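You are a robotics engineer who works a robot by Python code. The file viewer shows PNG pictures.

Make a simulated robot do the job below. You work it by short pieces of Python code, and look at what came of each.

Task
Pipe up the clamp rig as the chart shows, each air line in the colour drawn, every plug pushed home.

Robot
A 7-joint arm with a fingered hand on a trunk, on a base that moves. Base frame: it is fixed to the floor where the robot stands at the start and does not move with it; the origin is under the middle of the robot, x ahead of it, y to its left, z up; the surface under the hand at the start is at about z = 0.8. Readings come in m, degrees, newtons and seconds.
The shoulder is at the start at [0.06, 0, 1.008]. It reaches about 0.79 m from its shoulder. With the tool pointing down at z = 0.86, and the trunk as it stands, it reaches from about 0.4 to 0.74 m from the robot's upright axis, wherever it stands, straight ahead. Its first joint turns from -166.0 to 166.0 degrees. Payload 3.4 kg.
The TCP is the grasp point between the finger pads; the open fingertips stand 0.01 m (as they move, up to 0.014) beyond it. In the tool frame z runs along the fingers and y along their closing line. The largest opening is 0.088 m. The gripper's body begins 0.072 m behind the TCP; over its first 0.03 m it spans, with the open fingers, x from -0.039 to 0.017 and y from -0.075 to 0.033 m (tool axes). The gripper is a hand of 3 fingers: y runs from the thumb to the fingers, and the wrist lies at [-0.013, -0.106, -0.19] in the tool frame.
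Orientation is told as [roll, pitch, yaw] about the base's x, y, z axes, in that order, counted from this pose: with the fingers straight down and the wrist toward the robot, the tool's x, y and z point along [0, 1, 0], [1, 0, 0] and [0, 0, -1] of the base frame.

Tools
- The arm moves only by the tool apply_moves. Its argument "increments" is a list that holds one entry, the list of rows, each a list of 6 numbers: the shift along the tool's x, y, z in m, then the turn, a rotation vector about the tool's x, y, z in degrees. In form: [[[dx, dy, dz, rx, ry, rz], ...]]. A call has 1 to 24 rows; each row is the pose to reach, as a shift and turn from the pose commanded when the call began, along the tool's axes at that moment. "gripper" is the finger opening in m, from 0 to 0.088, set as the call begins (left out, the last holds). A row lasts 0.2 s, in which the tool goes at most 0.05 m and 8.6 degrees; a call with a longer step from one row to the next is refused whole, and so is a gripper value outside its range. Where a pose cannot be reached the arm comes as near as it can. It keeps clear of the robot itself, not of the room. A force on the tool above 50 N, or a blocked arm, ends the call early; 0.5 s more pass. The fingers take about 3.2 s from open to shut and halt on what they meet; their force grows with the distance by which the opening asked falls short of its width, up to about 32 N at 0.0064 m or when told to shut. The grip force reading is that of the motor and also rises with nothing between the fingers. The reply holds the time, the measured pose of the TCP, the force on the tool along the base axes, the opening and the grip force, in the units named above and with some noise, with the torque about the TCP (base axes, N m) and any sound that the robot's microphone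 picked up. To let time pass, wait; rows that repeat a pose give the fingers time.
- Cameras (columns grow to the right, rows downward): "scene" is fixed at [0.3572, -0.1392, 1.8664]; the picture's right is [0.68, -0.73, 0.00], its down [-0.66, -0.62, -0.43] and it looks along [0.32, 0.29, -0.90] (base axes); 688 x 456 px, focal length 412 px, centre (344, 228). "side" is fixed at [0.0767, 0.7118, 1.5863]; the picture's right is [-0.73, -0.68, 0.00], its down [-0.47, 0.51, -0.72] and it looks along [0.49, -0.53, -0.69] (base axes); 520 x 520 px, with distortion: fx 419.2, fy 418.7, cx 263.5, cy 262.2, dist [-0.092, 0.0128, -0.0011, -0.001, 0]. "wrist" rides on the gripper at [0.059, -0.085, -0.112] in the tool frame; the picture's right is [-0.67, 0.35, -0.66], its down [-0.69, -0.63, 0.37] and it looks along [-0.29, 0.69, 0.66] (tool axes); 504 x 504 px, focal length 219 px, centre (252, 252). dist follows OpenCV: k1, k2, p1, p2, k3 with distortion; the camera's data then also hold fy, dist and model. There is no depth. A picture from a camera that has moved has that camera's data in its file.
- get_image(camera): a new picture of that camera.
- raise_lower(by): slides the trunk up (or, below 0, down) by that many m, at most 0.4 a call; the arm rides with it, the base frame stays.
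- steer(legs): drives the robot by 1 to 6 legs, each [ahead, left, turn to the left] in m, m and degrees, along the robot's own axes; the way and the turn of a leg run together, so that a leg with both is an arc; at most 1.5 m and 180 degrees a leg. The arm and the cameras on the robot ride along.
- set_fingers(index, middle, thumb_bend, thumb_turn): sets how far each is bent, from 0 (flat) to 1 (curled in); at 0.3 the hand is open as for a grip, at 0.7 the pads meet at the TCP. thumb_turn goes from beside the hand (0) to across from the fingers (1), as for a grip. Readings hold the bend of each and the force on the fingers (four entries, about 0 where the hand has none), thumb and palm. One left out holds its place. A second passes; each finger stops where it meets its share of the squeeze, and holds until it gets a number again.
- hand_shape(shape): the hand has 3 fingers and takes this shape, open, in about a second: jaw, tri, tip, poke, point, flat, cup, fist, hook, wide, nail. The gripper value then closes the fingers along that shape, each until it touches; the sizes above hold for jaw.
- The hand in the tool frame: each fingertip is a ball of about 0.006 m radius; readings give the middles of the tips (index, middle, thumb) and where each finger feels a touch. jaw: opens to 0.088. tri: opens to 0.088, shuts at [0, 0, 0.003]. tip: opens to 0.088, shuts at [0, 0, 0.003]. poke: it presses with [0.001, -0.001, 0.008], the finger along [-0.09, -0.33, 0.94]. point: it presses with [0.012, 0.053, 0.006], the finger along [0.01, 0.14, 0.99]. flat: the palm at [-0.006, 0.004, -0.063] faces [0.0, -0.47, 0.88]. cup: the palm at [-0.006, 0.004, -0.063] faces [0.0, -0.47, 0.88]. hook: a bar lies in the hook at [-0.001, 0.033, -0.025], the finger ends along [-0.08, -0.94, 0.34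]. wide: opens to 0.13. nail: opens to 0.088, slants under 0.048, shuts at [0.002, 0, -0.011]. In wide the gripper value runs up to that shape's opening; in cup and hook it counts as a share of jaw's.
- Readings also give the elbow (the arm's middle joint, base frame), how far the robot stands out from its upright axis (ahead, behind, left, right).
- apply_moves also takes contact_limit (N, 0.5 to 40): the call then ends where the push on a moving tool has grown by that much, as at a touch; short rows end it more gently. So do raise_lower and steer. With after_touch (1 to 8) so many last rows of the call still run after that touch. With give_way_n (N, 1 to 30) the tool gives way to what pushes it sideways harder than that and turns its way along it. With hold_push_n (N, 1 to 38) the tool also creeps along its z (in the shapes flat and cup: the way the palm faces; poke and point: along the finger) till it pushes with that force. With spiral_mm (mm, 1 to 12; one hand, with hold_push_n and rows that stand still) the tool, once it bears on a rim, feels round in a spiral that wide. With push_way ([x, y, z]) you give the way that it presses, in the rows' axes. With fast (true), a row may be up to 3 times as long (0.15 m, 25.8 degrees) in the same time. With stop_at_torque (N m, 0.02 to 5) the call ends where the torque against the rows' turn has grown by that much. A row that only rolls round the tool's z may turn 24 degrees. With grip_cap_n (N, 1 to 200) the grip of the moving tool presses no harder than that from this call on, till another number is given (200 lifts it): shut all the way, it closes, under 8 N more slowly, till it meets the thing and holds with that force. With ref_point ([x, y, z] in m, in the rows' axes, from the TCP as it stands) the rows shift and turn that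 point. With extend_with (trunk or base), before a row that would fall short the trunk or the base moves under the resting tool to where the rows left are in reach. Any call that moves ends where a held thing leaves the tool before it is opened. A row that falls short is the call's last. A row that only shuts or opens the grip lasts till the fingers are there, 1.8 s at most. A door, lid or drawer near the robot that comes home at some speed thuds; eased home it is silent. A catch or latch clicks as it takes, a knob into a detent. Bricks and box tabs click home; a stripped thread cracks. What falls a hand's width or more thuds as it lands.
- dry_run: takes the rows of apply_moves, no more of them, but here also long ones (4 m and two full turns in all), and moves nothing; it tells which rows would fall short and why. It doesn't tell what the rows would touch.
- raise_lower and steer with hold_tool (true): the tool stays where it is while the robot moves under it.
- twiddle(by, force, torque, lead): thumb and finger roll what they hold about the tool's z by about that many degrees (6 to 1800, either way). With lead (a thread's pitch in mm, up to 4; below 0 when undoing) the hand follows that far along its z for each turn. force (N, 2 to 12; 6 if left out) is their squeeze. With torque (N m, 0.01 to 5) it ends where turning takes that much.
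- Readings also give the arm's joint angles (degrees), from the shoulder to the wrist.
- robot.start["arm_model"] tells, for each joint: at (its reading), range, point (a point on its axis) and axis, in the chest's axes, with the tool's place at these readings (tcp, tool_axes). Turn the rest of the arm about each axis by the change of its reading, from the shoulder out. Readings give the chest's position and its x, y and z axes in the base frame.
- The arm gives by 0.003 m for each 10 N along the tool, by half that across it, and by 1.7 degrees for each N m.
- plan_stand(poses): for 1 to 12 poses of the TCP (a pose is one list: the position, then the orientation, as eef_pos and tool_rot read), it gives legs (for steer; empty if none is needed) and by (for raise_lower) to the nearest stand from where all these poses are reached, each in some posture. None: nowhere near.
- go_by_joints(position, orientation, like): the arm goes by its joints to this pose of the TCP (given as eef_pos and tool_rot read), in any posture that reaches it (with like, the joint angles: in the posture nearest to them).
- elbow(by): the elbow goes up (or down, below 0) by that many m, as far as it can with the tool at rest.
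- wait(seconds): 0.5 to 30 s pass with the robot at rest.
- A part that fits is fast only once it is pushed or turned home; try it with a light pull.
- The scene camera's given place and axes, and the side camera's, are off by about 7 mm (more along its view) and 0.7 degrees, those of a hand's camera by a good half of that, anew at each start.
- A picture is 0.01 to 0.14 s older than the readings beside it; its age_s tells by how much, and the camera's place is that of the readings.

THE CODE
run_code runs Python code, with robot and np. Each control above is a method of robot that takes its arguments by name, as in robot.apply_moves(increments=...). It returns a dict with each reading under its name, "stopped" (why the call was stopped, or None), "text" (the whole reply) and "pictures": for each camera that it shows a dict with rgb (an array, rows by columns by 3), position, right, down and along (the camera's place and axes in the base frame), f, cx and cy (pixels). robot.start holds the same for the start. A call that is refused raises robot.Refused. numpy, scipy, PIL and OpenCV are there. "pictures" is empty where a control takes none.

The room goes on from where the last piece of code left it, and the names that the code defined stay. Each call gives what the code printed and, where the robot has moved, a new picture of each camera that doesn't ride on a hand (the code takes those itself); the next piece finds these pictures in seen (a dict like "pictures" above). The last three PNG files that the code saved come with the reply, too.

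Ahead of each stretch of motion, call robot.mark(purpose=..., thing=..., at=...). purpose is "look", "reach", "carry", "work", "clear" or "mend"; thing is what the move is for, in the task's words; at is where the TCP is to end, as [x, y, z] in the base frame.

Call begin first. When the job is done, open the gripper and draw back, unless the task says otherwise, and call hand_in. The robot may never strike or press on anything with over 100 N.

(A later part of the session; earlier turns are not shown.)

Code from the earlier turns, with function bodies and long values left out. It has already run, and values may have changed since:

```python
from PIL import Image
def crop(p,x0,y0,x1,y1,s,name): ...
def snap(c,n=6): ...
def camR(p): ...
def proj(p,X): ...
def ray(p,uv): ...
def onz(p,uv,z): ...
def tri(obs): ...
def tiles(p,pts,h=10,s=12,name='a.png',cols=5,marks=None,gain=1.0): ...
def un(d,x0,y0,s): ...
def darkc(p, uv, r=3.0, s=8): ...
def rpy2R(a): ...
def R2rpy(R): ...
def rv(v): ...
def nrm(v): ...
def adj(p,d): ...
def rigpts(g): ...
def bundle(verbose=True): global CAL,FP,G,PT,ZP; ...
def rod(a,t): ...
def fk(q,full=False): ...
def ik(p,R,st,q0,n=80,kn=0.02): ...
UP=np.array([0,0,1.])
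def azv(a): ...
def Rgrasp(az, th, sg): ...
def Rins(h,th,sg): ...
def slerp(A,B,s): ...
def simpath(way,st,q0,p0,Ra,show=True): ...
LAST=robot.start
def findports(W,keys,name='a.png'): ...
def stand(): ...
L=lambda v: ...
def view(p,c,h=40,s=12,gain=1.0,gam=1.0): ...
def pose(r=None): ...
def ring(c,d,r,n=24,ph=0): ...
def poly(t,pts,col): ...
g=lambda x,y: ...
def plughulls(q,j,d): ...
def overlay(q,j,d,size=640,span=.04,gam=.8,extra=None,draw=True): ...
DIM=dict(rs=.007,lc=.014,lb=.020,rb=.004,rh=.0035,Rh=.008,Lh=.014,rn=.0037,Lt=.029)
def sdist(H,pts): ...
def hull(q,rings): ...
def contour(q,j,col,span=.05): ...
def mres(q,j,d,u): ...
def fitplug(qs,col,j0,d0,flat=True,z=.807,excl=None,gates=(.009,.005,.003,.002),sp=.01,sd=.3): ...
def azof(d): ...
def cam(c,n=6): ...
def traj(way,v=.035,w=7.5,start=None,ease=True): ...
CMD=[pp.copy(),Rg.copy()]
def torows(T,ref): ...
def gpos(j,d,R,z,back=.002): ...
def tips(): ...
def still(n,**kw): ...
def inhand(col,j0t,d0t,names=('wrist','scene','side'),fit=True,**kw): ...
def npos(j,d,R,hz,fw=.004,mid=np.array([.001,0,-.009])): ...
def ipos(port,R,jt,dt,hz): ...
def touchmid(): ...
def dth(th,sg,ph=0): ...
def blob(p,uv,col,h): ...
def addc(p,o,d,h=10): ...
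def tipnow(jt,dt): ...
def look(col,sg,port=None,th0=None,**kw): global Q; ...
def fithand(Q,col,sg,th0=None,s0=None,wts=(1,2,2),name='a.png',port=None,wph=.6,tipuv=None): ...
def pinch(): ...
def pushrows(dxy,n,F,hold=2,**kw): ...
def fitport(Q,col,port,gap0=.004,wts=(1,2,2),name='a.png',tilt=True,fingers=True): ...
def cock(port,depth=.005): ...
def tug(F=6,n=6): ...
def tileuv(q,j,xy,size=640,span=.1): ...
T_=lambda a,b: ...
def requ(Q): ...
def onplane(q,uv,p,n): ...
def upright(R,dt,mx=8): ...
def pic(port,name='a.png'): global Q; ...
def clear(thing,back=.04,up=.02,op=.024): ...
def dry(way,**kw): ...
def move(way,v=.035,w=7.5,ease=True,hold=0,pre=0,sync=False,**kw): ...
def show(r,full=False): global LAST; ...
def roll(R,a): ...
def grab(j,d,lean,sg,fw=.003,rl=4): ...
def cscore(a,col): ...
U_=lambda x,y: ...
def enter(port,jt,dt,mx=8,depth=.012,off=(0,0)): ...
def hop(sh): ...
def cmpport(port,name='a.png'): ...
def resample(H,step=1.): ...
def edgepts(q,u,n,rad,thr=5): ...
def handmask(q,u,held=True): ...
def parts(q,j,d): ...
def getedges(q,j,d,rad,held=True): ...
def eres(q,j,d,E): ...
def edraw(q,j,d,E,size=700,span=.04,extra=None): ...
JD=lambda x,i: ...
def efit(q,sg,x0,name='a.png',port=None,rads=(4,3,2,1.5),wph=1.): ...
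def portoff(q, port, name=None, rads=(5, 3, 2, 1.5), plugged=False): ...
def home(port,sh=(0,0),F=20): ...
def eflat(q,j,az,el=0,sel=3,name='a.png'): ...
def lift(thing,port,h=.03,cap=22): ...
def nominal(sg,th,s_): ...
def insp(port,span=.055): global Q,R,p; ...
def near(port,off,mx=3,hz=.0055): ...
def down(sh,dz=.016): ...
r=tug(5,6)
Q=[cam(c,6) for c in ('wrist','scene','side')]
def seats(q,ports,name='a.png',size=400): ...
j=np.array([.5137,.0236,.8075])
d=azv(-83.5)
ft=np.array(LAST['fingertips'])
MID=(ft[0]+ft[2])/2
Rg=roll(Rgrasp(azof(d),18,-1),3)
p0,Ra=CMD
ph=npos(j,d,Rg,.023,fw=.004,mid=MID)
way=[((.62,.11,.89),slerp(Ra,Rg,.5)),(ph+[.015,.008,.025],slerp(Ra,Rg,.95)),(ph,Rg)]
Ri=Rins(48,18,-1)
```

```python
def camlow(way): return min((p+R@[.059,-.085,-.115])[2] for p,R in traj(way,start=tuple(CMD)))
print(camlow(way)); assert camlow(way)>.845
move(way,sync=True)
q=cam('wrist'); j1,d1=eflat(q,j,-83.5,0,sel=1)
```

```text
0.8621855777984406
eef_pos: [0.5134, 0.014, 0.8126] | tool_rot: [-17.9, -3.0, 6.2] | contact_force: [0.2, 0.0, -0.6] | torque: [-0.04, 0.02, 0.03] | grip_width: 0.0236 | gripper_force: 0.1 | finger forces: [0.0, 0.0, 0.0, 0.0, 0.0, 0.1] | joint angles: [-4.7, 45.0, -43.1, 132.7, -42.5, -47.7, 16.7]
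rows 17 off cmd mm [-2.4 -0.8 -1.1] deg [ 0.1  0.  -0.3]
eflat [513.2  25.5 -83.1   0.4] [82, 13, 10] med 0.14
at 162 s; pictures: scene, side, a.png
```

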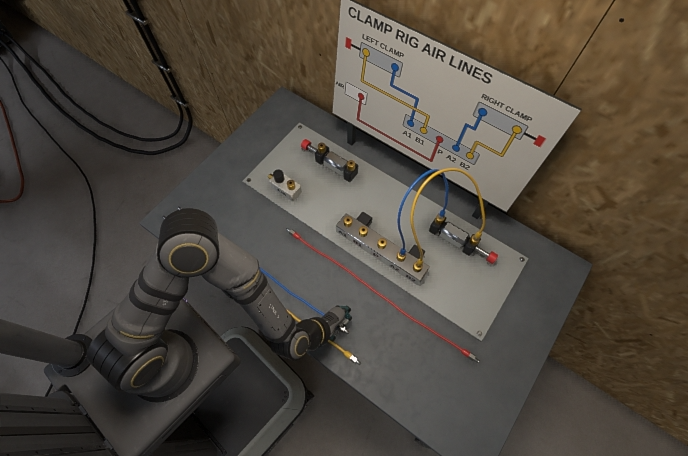

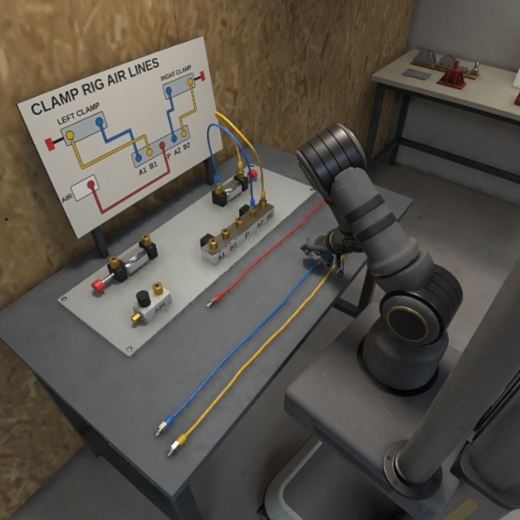

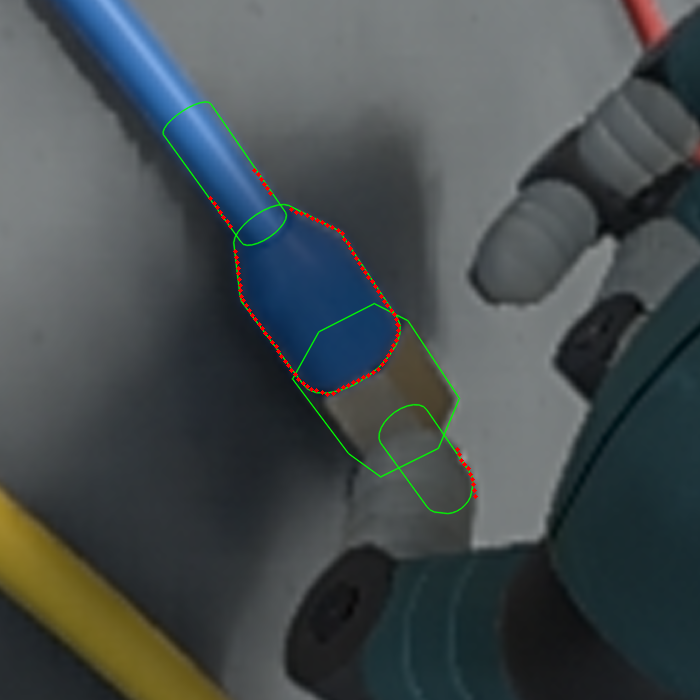

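```python
def grab(j,d,lean,sg,fw=.004,rl=3,hz=.0068):
    ft=np.array(LAST['fingertips']); mid=(ft[0]+ft[2])/2
    Rg=roll(Rgrasp(azof(d),lean,sg),rl); pe=npos(j,d,Rg,hz,fw=fw,mid=mid)
    move([(pe+UP*.009,Rg),(pe,Rg)],v=.004,w=4,contact_limit=3); print(tips()[[0,2]])
    dz=.8078-pinch()[2]
    if abs(dz)>.001: move([(CMD[0]+UP*dz,CMD[1])],v=.002,ease=False); print(tips()[[0,2]])
    r=still(3,gripper=0.0,grip_cap_n=5); print(r['fingertips'],tips()[[0,2]]); CMD[:]=pose()
    return .8059<pinch()[2]<.8085 and LAST['grip_width']>.008
if grab(j1,d1,18,-1,fw=.005): lift('blue air line plug to the left clamp','LB',cap=26)
q=cam('wrist'); jt,dt=efit(q,-1,(3,18))
```

```text
eef_pos: [0.518, 0.0174, 0.7985] | tool_rot: [-17.9, -3.1, 7.3] | contact_force: [-0.5, 0.5, 0.2] | torque: [0.02, -0.01, -0.03] | grip_width: 0.0236 | gripper_force: 0.1 | finger forces: [0.1, 0.0, 0.0, 0.0, 0.1, 0.0] | joint angles: [-3.5, 48.6, -41.3, 131.1, -40.6, -49.6, 15.4]
rows 6 off cmd mm [2.5 1.6 1. ] deg [ 0.1 -0.1  0.4]
[[0.5347 0.025  0.808 ]
 [0.4979 0.0194 0.8075]]
eef_pos: [0.5182, 0.0177, 0.7989] | tool_rot: [-17.9, -3.1, 7.3] | contact_force: [-0.2, 0.4, 1.4] | mean force: [0.11, -0.22, 0.23] | torque: [0.0, -0.01, 0.0] | grip_width: 0.0109 | gripper_force: 5.3 | finger forces: [3.9, 0.1, 0.0, 0.1, 3.7, 0.0] | touch: [[0.003, 0.0055, -0.0087], -, [0.0035, -0.0099, -0.0101]] | joint angles: [-3.5, 48.5, -41.3, 131.1, -40.6, -49.6, 15.4]
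[[0.0015, 0.0099, -0.0095], [-0.0076, -0.0037, -0.0455], [0.0017, -0.0137, -0.0119]] [[0.527  0.0232 0.808 ]
 [0.5034 0.0211 0.8089]]
eef_pos: [0.5161, 0.0174, 0.8291] | tool_rot: [-17.9, -3.1, 7.3] | contact_force: [-0.1, 0.2, -0.3] | torque: [-0.04, -0.01, 0.04] | grip_width: 0.0076 | gripper_force: 15.8 | finger forces: [12.2, 0.1, 0.0, 0.0, 12.6, 0.0] | touch: [[0.0014, 0.0064, -0.0062], -, [0.0021, -0.0085, -0.0074]] | joint angles: [-6.3, 41.5, -45.3, 133.4, -46.6, -46.1, 18.5]
rows 7 off cmd mm [-2.1 -0.3  0.2] deg [-0. -0. -0.]
[[0.0019, 0.0089, -0.0101], [-0.0085, -0.0031, -0.0449], [0.0023, -0.0124, -0.0114]]
efit [ 7.8 -1.1 -0.9 18.   0.6] perp 2.7 [34, 7, 9] med 0.45 d [ 0.1372 -0.9905 -0.0007]
at 167 s; pictures: scene, side, a.png
```

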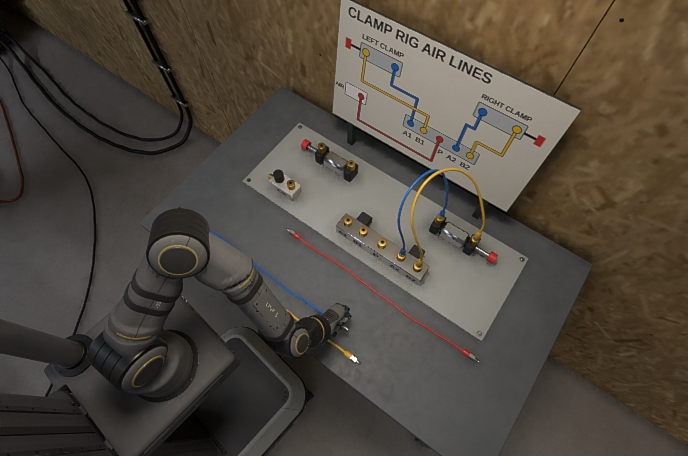

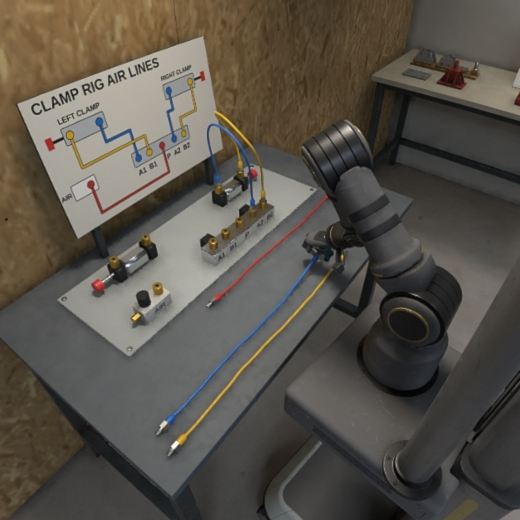

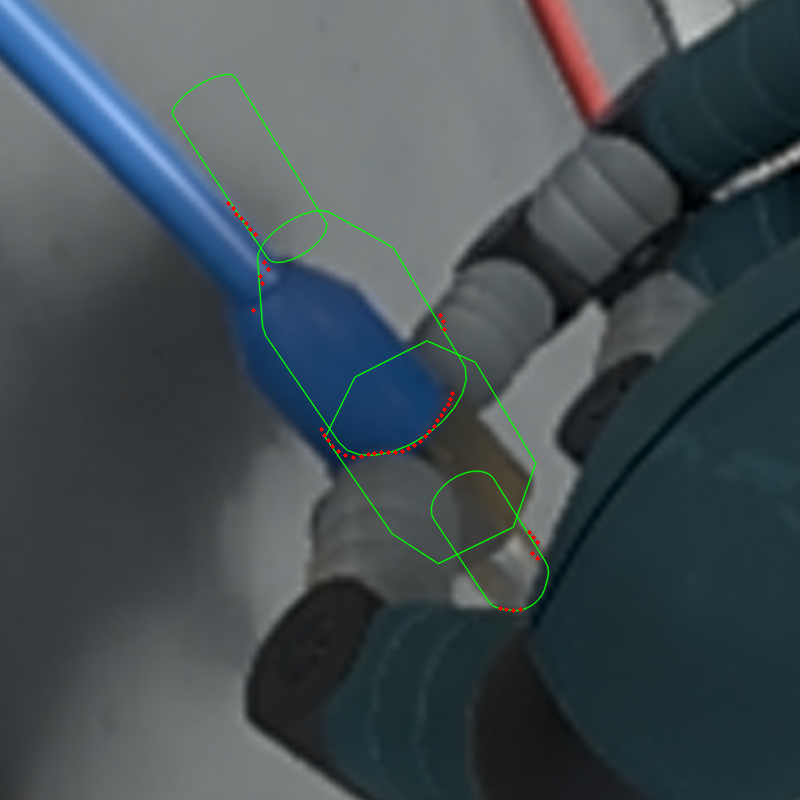

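```python
robot.mark(purpose='mend',thing='second blue air line plug',at=L(CMD[0]-UP*.03))
c,Rc=CMD; dz=pinch()[2]-.8105
move([(c-UP*dz,Rc)],v=.007,contact_limit=4)
still(1,gripper=.022); print(tips()[[0,2]],LAST['fingertips'])
q=cam('wrist'); j1,d1=eflat(q,j1,-83,0,sel=1)
```

```text
eef_pos: [0.5169, 0.0155, 0.8027] | tool_rot: [-17.8, -3.1, 7.3] | contact_force: [0.5, -0.3, 1.4] | torque: [0.07, -0.02, -0.01] | grip_width: 0.0062 | gripper_force: 26.3 | finger forces: [27.1, 0.1, 0.1, 0.1, 26.8, 0.0] | touch: [[0.0021, 0.005, -0.0068], -, [0.0011, -0.0092, -0.007]] | joint angles: [-4.1, 47.5, -42.3, 131.5, -41.8, -49.3, 16.3] | stopped in row 7: the force on the tool changed by as much as was asked; the commanded pose now lies on the ro
rows 7 off cmd mm [0. 0. 0.] deg [0. 0. 0.]
eef_pos: [0.5168, 0.0155, 0.8023] | tool_rot: [-17.9, -3.1, 7.3] | contact_force: [0.4, -0.3, -0.7] | mean force: [0.02, -0.21, 0.66] | torque: [-0.02, 0.0, -0.04] | grip_width: 0.0219 | gripper_force: 0.1 | finger forces: [0.0, 0.0, 0.1, 0.0, 0.1, 0.1] | joint angles: [-4.2, 47.6, -42.2, 131.5, -41.6, -49.4, 16.2]
[[0.5322 0.023  0.8116]
 [0.498  0.0173 0.8117]] [[0.0026, 0.0167, -0.0097], [-0.0083, -0.003, -0.0399], [0.0008, -0.0179, -0.0112]]
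eflat [512.6  24.7 -84.1   1.3] [86, 14, 12] med 0.13
at 171 s; pictures: scene, side, a.png
```

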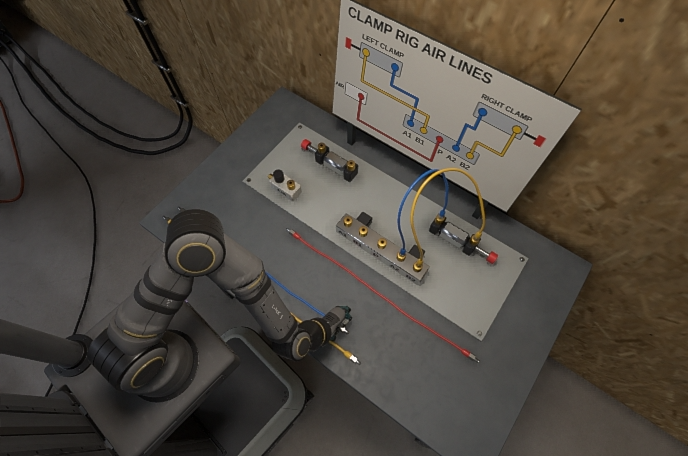

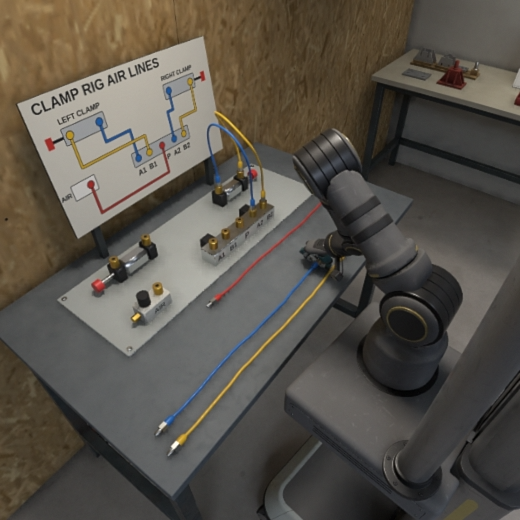

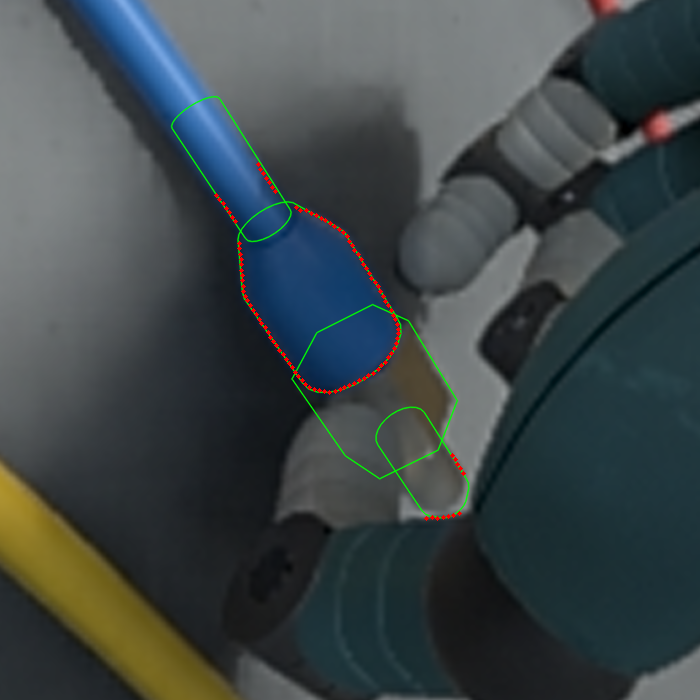

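```python
def grab(j,d,lean,sg,fw=.004,rl=3,press=True):
    ft=np.array(LAST['fingertips']); mid=(ft[0]+ft[2])/2
    Rg=roll(Rgrasp(azof(d),lean,sg),rl); pe=npos(j,d,Rg,.003,fw=fw,mid=mid)
    move(([(pe+UP*.012,Rg)] if pinch()[2]>.817 else [])+[(pe,Rg)],v=.004,w=4,contact_limit=3); print(tips()[[0,2]])
    if press: r=still(4,gripper=0.0,grip_cap_n=5,hold_push_n=2,push_way=L(Rg.T@-UP))
    else:
        c,Rc=CMD; r=move([(c+UP*max(.0003,.0+.808-pinch()[2]),Rc)],v=.002,ease=False,hold=4,gripper=0.0,grip_cap_n=5)
    print(r['fingertips'],tips()[[0,2]]); CMD[:]=pose()
    return .8057<pinch()[2]<.8081 and .008<LAST['grip_width']<.016
if grab(j1,d1,18,-1,fw=.0035): lift('blue air line plug to the left clamp','LB',cap=26)
q=cam('wrist'); jt,dt=efit(q,-1,(3,18))
```

```text
eef_pos: [0.5147, 0.016, 0.7957] | tool_rot: [-18.3, -2.7, 6.2] | contact_force: [-1.0, 0.1, 2.0] | torque: [0.05, 0.04, 0.02] | grip_width: 0.0216 | gripper_force: 0.1 | finger forces: [0.0, 0.0, 0.0, 0.0, 2.3, 0.0] | touch: [-, -, [0.006, -0.0138, -0.0067]] | joint angles: [-4.5, 48.6, -41.6, 131.7, -39.0, -49.0, 15.4] | stopped in row 5: the force on the tool changed by as much as was asked; the commanded pose now lies on the ro
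rows 5 off cmd mm [0. 0. 0.] deg [0. 0. 0.]
[[0.5303 0.0232 0.8049]
 [0.4965 0.0181 0.8061]]
eef_pos: [0.5149, 0.0159, 0.7954] | tool_rot: [-18.3, -2.8, 6.2] | contact_force: [-0.6, 1.6, 2.4] | mean force: [-0.03, -0.48, 1.04] | torque: [0.0, 0.04, -0.02] | grip_width: 0.0127 | gripper_force: 3.6 | finger forces: [5.3, 0.1, 0.0, 0.0, 3.8, 0.0] | touch: [[0.0037, 0.0065, -0.0078], -, [0.003, -0.0093, -0.0111]] | joint angles: [-4.5, 48.7, -41.6, 131.7, -38.9, -49.1, 15.3]
[[0.0021, 0.011, -0.0112], [-0.0064, -0.0029, -0.0452], [0.0017, -0.0143, -0.0121]] [[0.5247 0.0225 0.8059]
 [0.4996 0.0197 0.8056]]
eef_pos: [0.5149, 0.0165, 0.8257] | tool_rot: [-18.3, -2.8, 6.2] | contact_force: [-0.5, 1.2, -0.1] | torque: [-0.02, 0.0, 0.0] | grip_width: 0.0089 | gripper_force: 11.7 | finger forces: [9.5, 0.0, 0.2, 0.1, 9.3, 0.0] | touch: [[0.002, 0.0062, -0.0119], -, [0.0031, -0.0088, -0.0099]] | joint angles: [-6.0, 41.4, -44.3, 133.8, -44.4, -45.1, 17.2]
rows 7 off cmd mm [0.  0.6 0.3] deg [ 0.  0. -0.]
[[0.0029, 0.0096, -0.0096], [-0.0072, -0.0024, -0.0486], [0.0025, -0.0126, -0.0118]]
efit [ 0.5  1.3  0.3  7.3 -6.5] perp -6.7 [74, 15, 1] med 0.13 d [-0.0161 -0.9827  0.1844]
at 176 s; pictures: scene, side, a.png
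```

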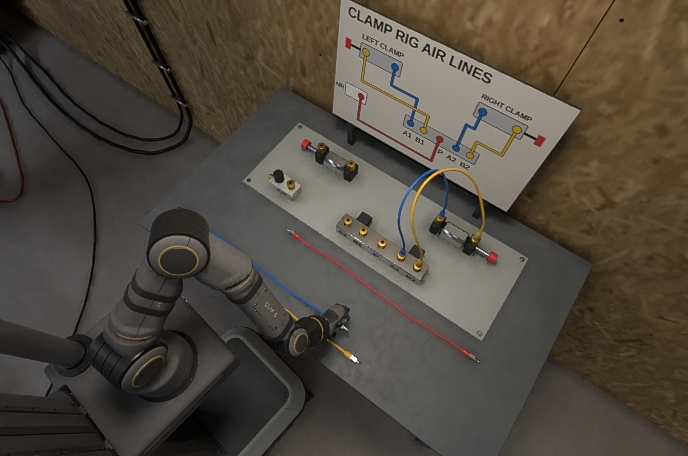

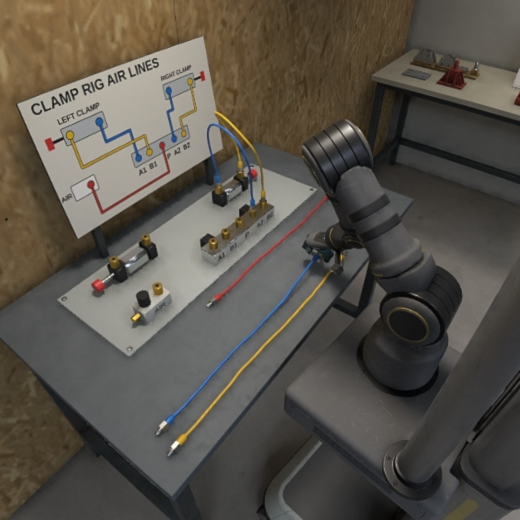

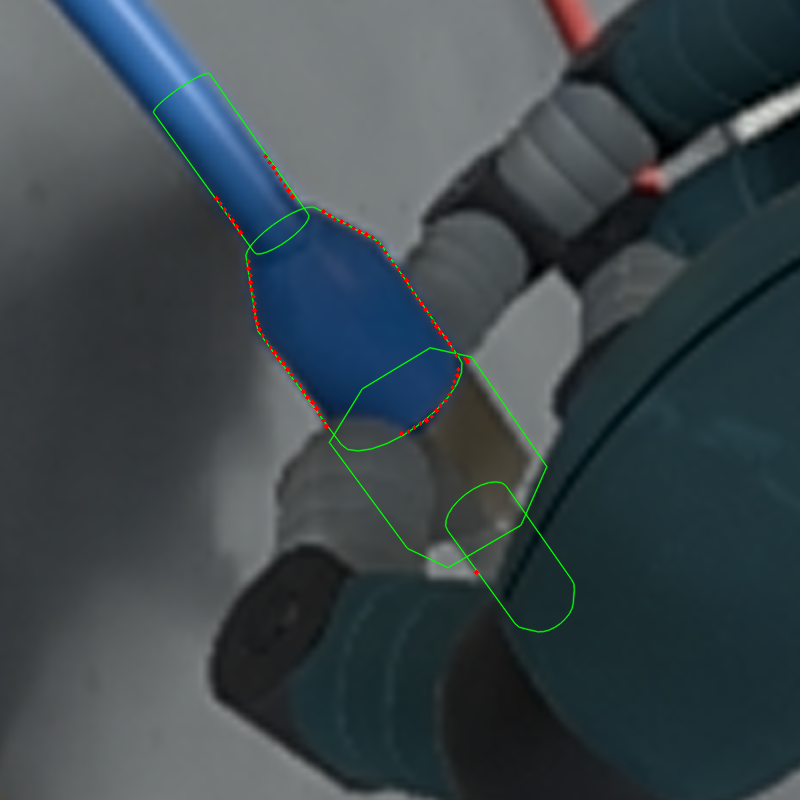

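```python
def hexhull(q,j,d): return hull(q,[ring(j,d,.0076),ring(j+d*DIM['Lh'],d,.0076)])
def getedges(q,j,d,rad,held=True):
    H,Hh=parts(q,j,d); E=[]; c=proj(q,j); front=(q['position']-j)@d>0
    u,n=resample(H[0]); k=(sdist(H[1],u)>1.5)&~handmask(q,u,held)
    if front: k&=sdist(H[2],u)>1.5
    E.append(edgepts(q,u[k],n[k],rad))
    u,n=resample(Hh); ax=proj(q,j-d*.027)-c; k=(sdist(H[0],u)>1.5)&((u-c)@ax<ax@ax)&~handmask(q,u,held); E.append(edgepts(q,u[k],n[k],rad))
    u,n=resample(H[3]); k=(sdist(H[2],u)>2)&~handmask(q,u,held); E.append(edgepts(q,u[k],n[k],rad))
    u,n=resample(hexhull(q,j,d)); k=((n@nrm(ax))*(1 if front else -1)>.5)&~handmask(q,u,held); E.append(edgepts(q,u[k],n[k],rad))
    return E
def eres(q,j,d,E):
    H,Hh=parts(q,j,d); return np.concatenate([sdist(h,e) if len(e) else [] for h,e in zip((H[0],Hh,H[3],hexhull(q,j,d)),E)])
still(4,gripper=0.0,grip_cap_n=200); print(LAST['fingertips'])
q=cam('wrist'); jt,dt=efit(q,-1,(2,15),wph=2.5)
```

```text
eef_pos: [0.5149, 0.0165, 0.8256] | tool_rot: [-18.3, -2.8, 6.2] | contact_force: [-0.1, -0.1, -0.7] | mean force: [0.03, 0.02, -0.3] | torque: [-0.03, 0.02, 0.03] | grip_width: 0.0075 | gripper_force: 14.5 | finger forces: [12.3, 0.0, 0.1, 0.1, 12.3, 0.0] | touch: [[0.0019, 0.0063, -0.0108], -, [0.0015, -0.0093, -0.0105]] | joint angles: [-6.0, 41.4, -44.3, 133.8, -44.4, -45.1, 17.2]
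[[0.0029, 0.0096, -0.0096], [-0.0072, -0.0024, -0.0486], [0.0019, -0.0122, -0.011]]
efit [ 1.6  1.5 -0.3 15.3  1.2] perp -0.4 [72, 14, 4, 11] med 0.16 d [ 0.1262 -0.9906  0.0532]
at 177 s; pictures: scene, side, a.png
```

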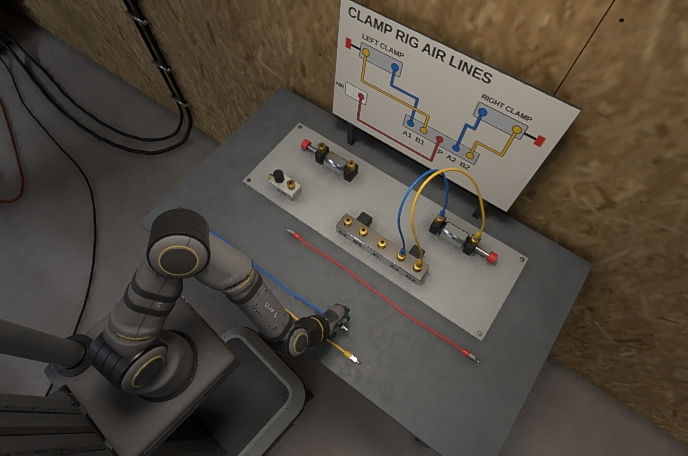

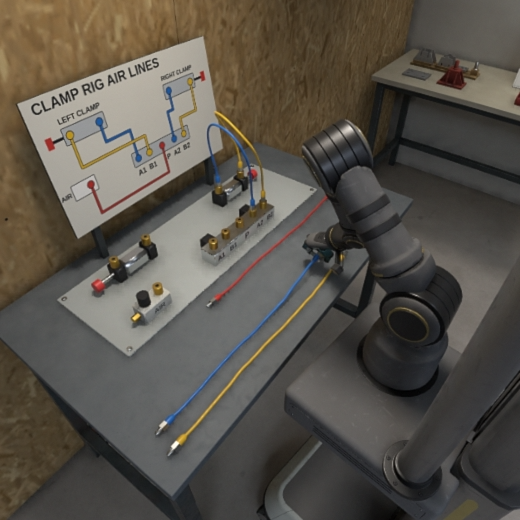

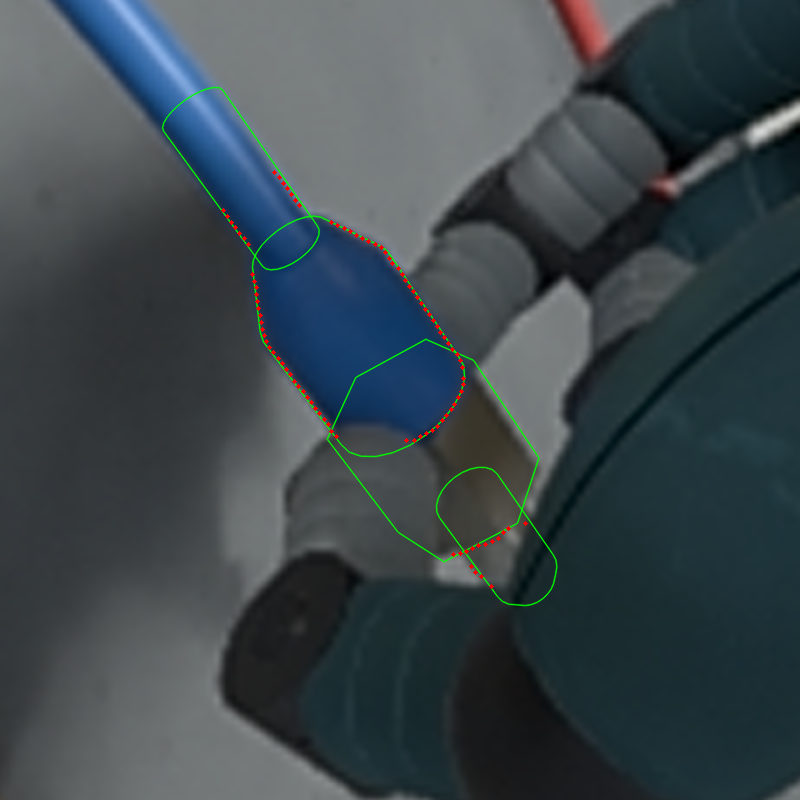

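```python
Ri=Rins(42,14,-1); p0,Ra=CMD; pe=ipos('LB',Ri,jt,dt,.02)
way=[(p0+[.06,.06,.075],slerp(Ra,Ri,.2)),((.72,.21,.965),slerp(Ra,Ri,.68)),(pe+[-.022,-.012,.02],slerp(Ra,Ri,.97)),(pe,Ri)]
move(way,v=.03,w=6.5); print(LAST['fingertips'])
Q=[cam(c,6) for c in ('wrist','scene','side')]
jt,dt=fithand(Q,'B',-1,port='LB',name=None); th=np.degrees(np.arcsin(dt[2]))
jt,dt=efit(Q[0],-1,(2,th),port='LB',name='b.png',wph=2); insp('LB',.06)
```

```text
eef_pos: [0.8731, 0.3114, 0.9145] | tool_rot: [75.9, 0.0, -48.2] | contact_force: [0.6, 0.0, -1.4] | torque: [0.0, -0.01, 0.0] | grip_width: 0.0069 | gripper_force: 14.4 | finger forces: [12.7, 0.1, 0.0, 0.1, 12.8, 0.0] | touch: [[0.0027, 0.0055, -0.0103], -, [0.0022, -0.0091, -0.0099]] | joint angles: [-11.9, 66.9, -11.1, 72.1, 2.0, -37.0, 90.5]
rows 20 off cmd mm [ 2.3 -0.2 -0.1] deg [-0.1  0.1 -0.2]
[[0.0029, 0.0096, -0.0096], [-0.0072, -0.0019, -0.0496], [0.0019, -0.0122, -0.011]]
hand fit [ 2.3 -1.7 -0.9  9.7  2.5 -0.  -0.4 -0.1  0.4 -0.  -0.3  0. ] perp 0.5 n [113, 28, 29] rms 0.42 d [-0.0279 -0.0834 -0.9961] tip [0.864  0.3058 0.8934]
efit [ 2.1 -1.8 -1.2  9.8  1.9] perp -0.1 [70, 14, 1, 2] med 0.13 d [-0.0343 -0.075  -0.9966] ('tip-port', array([-1. ,  0.9, 20.4]))
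tip-port [-1.   0.9 20.4] d [-0.0343 -0.075  -0.9966]
at 182 s; pictures: scene, side, b.png, a.png
```

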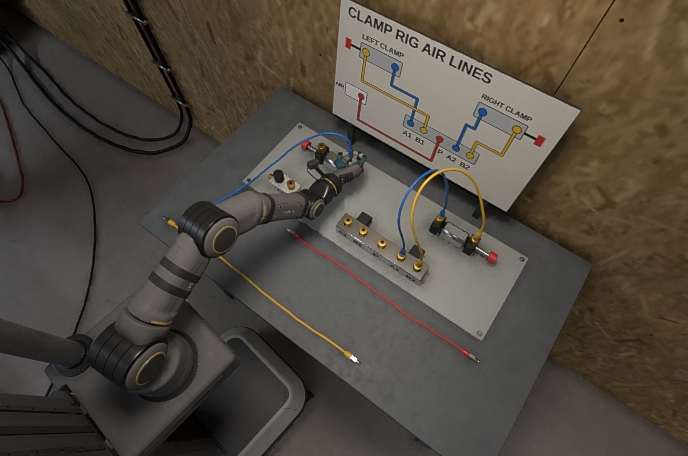

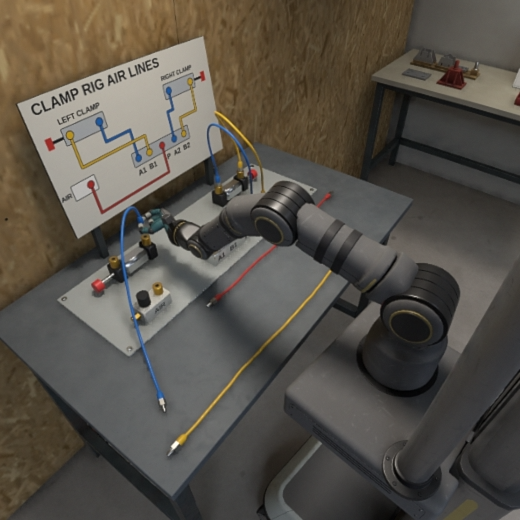

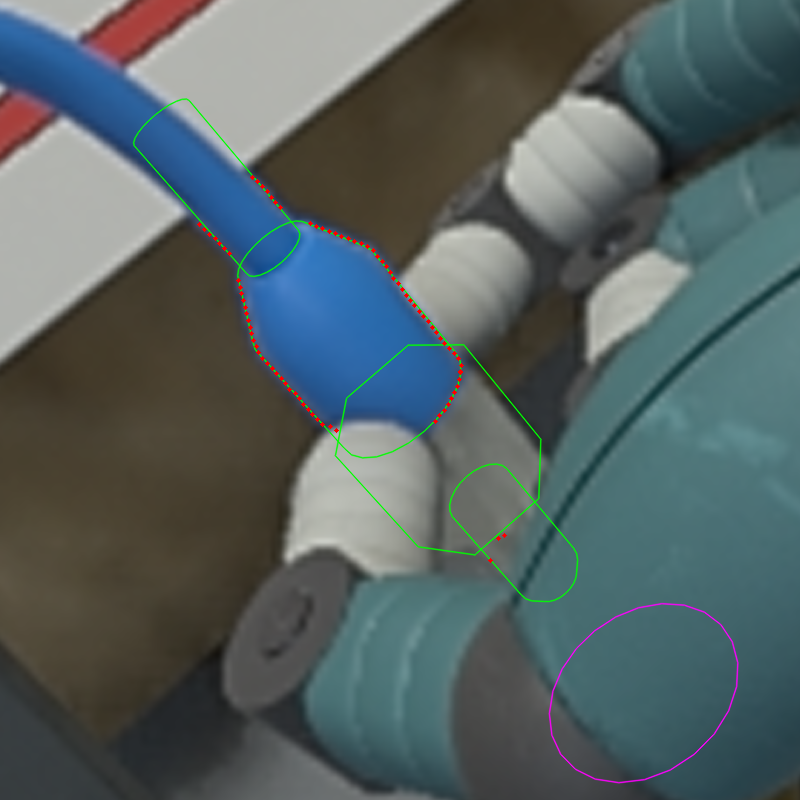

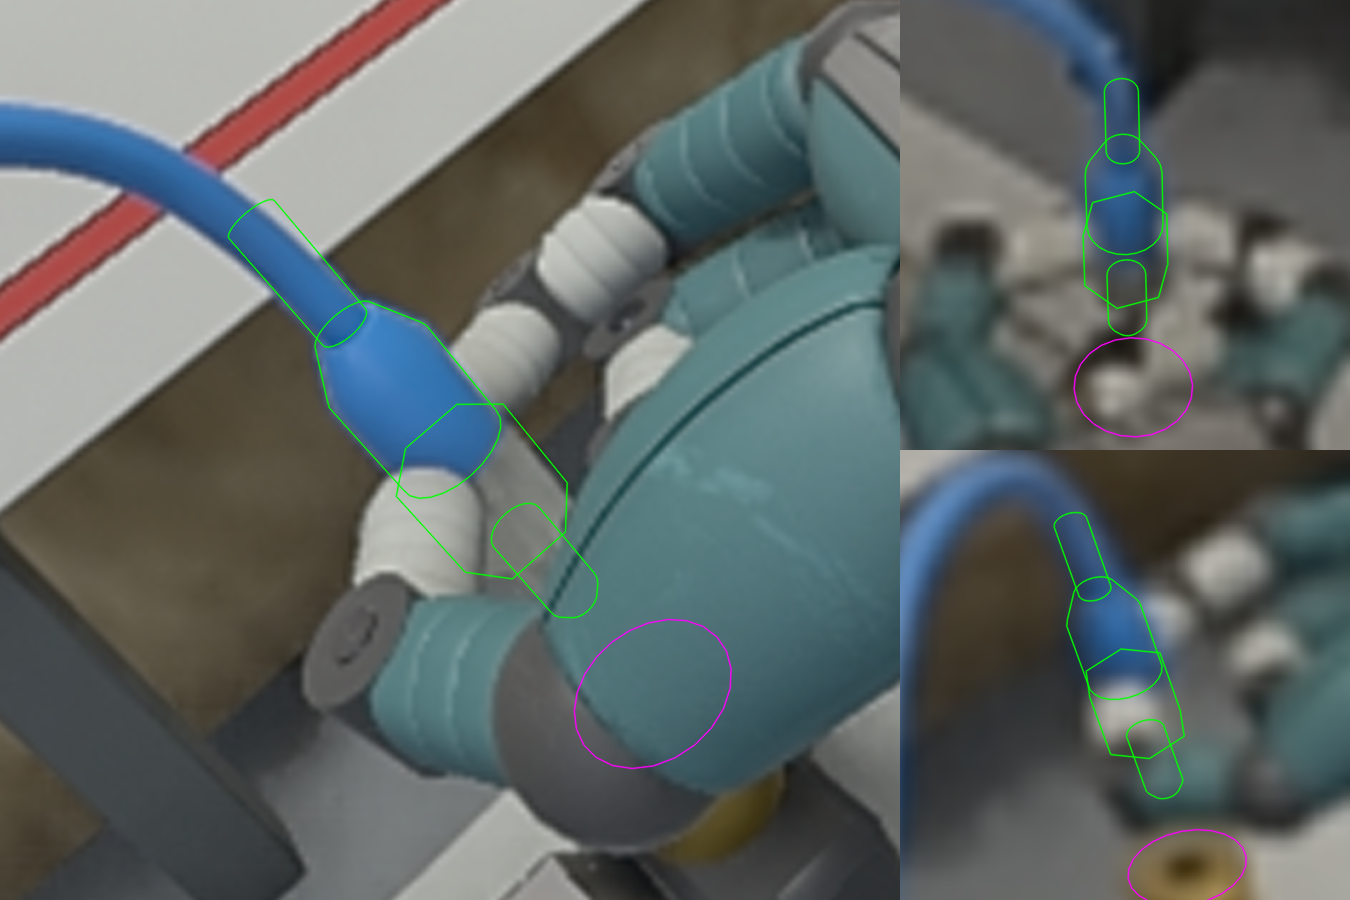

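```python
def near(port,off,mx=3,hz=.005):
    p,R=pose(); e=p-CMD[0]; Rn=upright(R,dt,mx); Rc=Rn@R.T@CMD[1]; t=ipos(port,Rn,jt,dt,hz)+np.array(off)*1e-3-e*.6
    move([(t+UP*.008,Rc),(t,Rc)],v=.003,w=2,contact_limit=5); print(LAST['fingertips'])
robot.mark(purpose='work',thing='blue plug into the left clamp port',at=L(PT['LB']+[.007,.007,.007]))
near('LB',(0,0,0),mx=2)
q=cam('wrist'); jt,dt=efit(q,-1,(2,10),port='LB',name=None,wph=2); insp('LB',.06); po=portoff(Q[0],'LY','b.png'); fithand(Q,'B',-1,name=None);
```

```text
eef_pos: [0.8749, 0.3097, 0.8999] | tool_rot: [77.7, 0.8, -48.1] | contact_force: [0.7, 1.1, -0.5] | torque: [-0.05, 0.02, -0.02] | grip_width: 0.0069 | gripper_force: 14.6 | finger forces: [13.0, 0.1, 0.0, 0.0, 12.8, 0.0] | touch: [[0.0021, 0.006, -0.0094], -, [0.0024, -0.0094, -0.0104]] | joint angles: [-10.6, 70.2, -10.0, 69.7, 1.4, -39.1, 91.9]
rows 8 off cmd mm [ 2.5 -0.2  0.4] deg [-0.1  0.1 -0.1]
[[0.0029, 0.0096, -0.0096], [-0.0072, -0.0019, -0.0496], [0.0019, -0.0122, -0.011]]
efit [ 1.9 -2.3 -0.9 10.5  2.2] perp 0.3 [68, 15, 0, 1] med 0.12 d [-0.0069 -0.0384 -0.9992] ('tip-port', array([0.9, 0.2, 5.4]))
tip-port [0.9 0.2 5.4] d [-0.0069 -0.0384 -0.9992]
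LY seen shifted by mm [-0.   2.   1.8] lateral 1.4 along [-0.69  0.73  0.  ] up 2.3 171 med 0.47
hand fit [ 1.9 -1.9 -0.9  9.6  2.3 -0.1 -0.8 -0.3  0.7  0.1 -0.4 -0. ] perp 0.3 n [111, 26, 23] rms 0.38 d [-0.0186 -0.051  -0.9985] tip [0.8659 0.3049 0.8781]
at 184 s; pictures: scene, side, a.png, b.png
```

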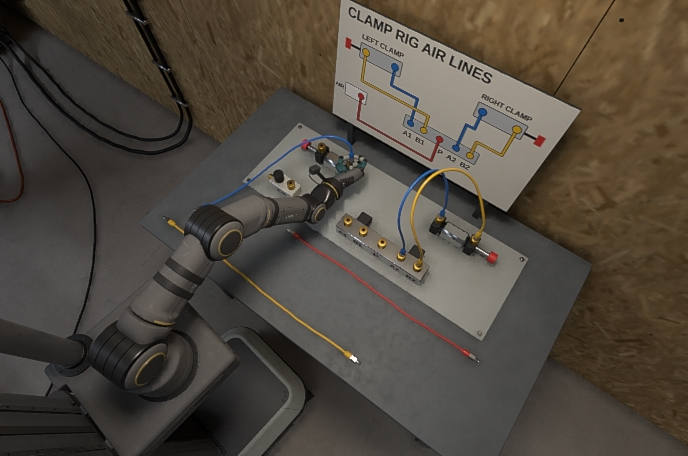

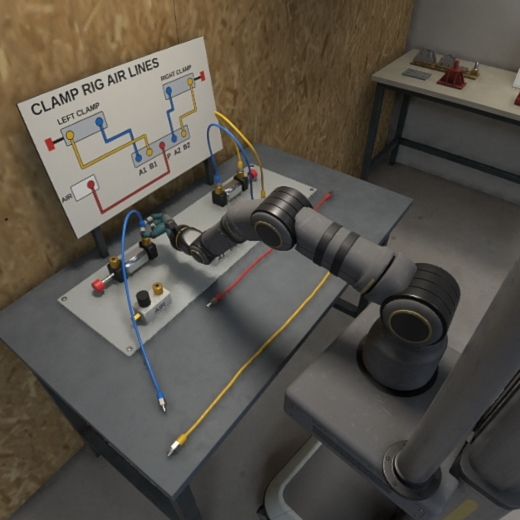

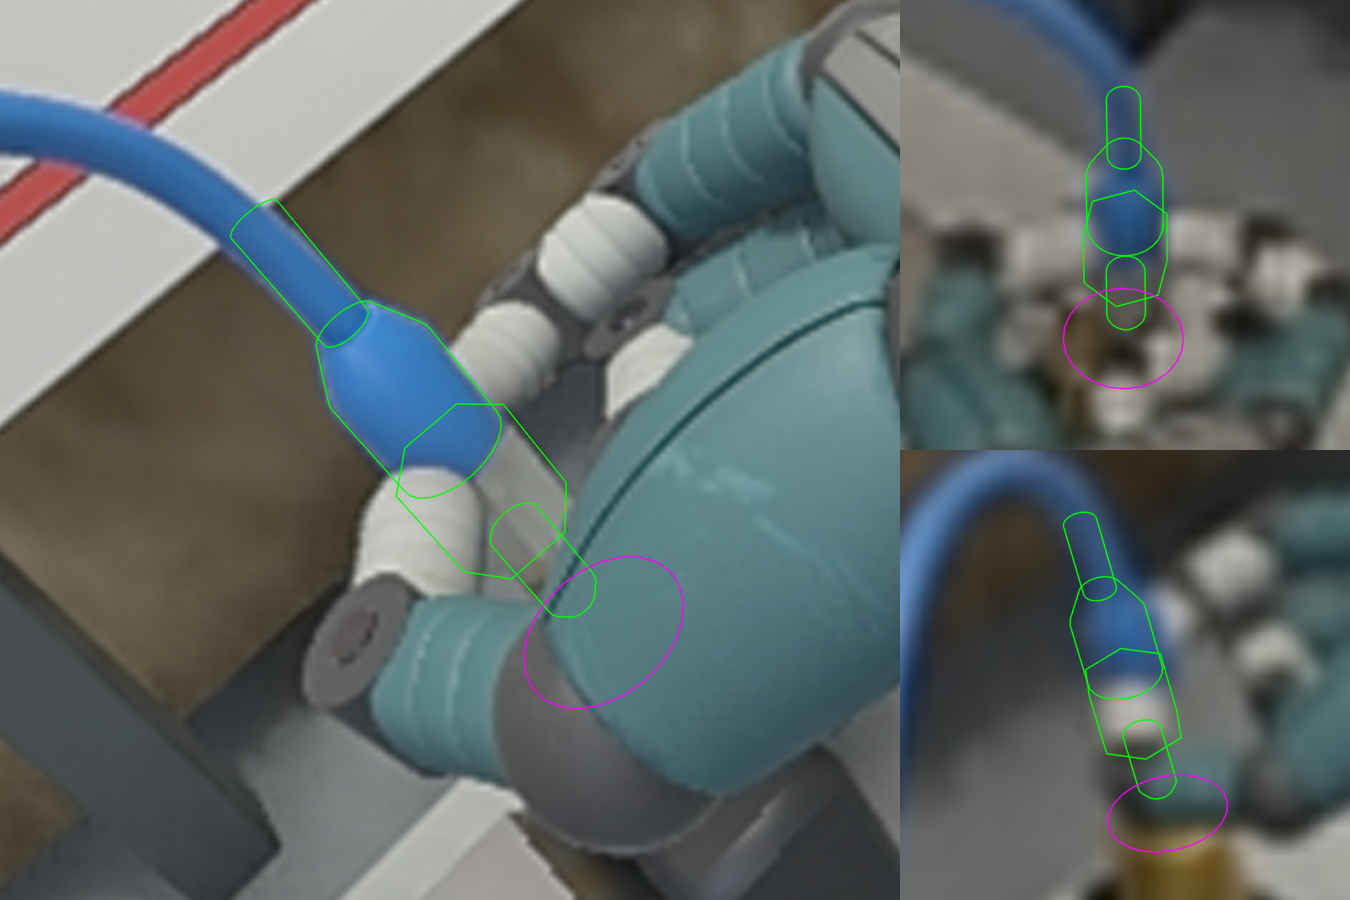

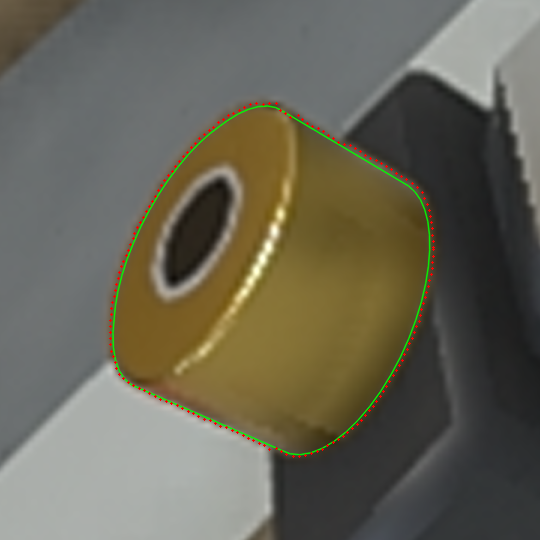

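```python
down((-.4,.9)); insp('LB',.06); po=portoff(Q[0],'LY'); jt,dt=efit(Q[0],-1,(2,10),port='LB',name=None,wph=2); print((pinch()-PT['LB'])*1000)
```

```text
eef_pos: [0.8734, 0.3103, 0.889] | tool_rot: [77.7, 0.8, -48.1] | contact_force: [-0.7, -0.6, -2.0] | torque: [-0.02, 0.02, 0.01] | grip_width: 0.0072 | gripper_force: 28.2 | finger forces: [25.9, 0.0, 0.0, 0.1, 25.2, 0.1] | touch: [[0.0009, 0.0057, -0.0089], -, [0.0031, -0.0083, -0.0114]] | joint angles: [-10.5, 72.2, -9.7, 68.1, 1.9, -39.4, 91.3] | stopped in row 9: the force on the tool changed by as much as was asked; the commanded pose now lies on the ro
rows 9 off cmd mm [0. 0. 0.] deg [0. 0. 0.]
tip-port [-0.6  0.8 -5.5] d [-0.0069 -0.0384 -0.9992]
LY seen shifted by mm [-0.4  2.   1.6] lateral 1.7 along [-0.68  0.73  0.  ] up 2.0 176 med 0.51
efit [ 3.6 -1.6 -2.1  9.4 -3.7] perp 0.5 [70, 16, 0, 2] med 0.12 d [-0.0895  0.0246 -0.9957] ('tip-port', array([-1.9,  2. , -4. ]))
[-0.0861 -1.2346 20.7177]
at 187 s; pictures: scene, side, a.png
```

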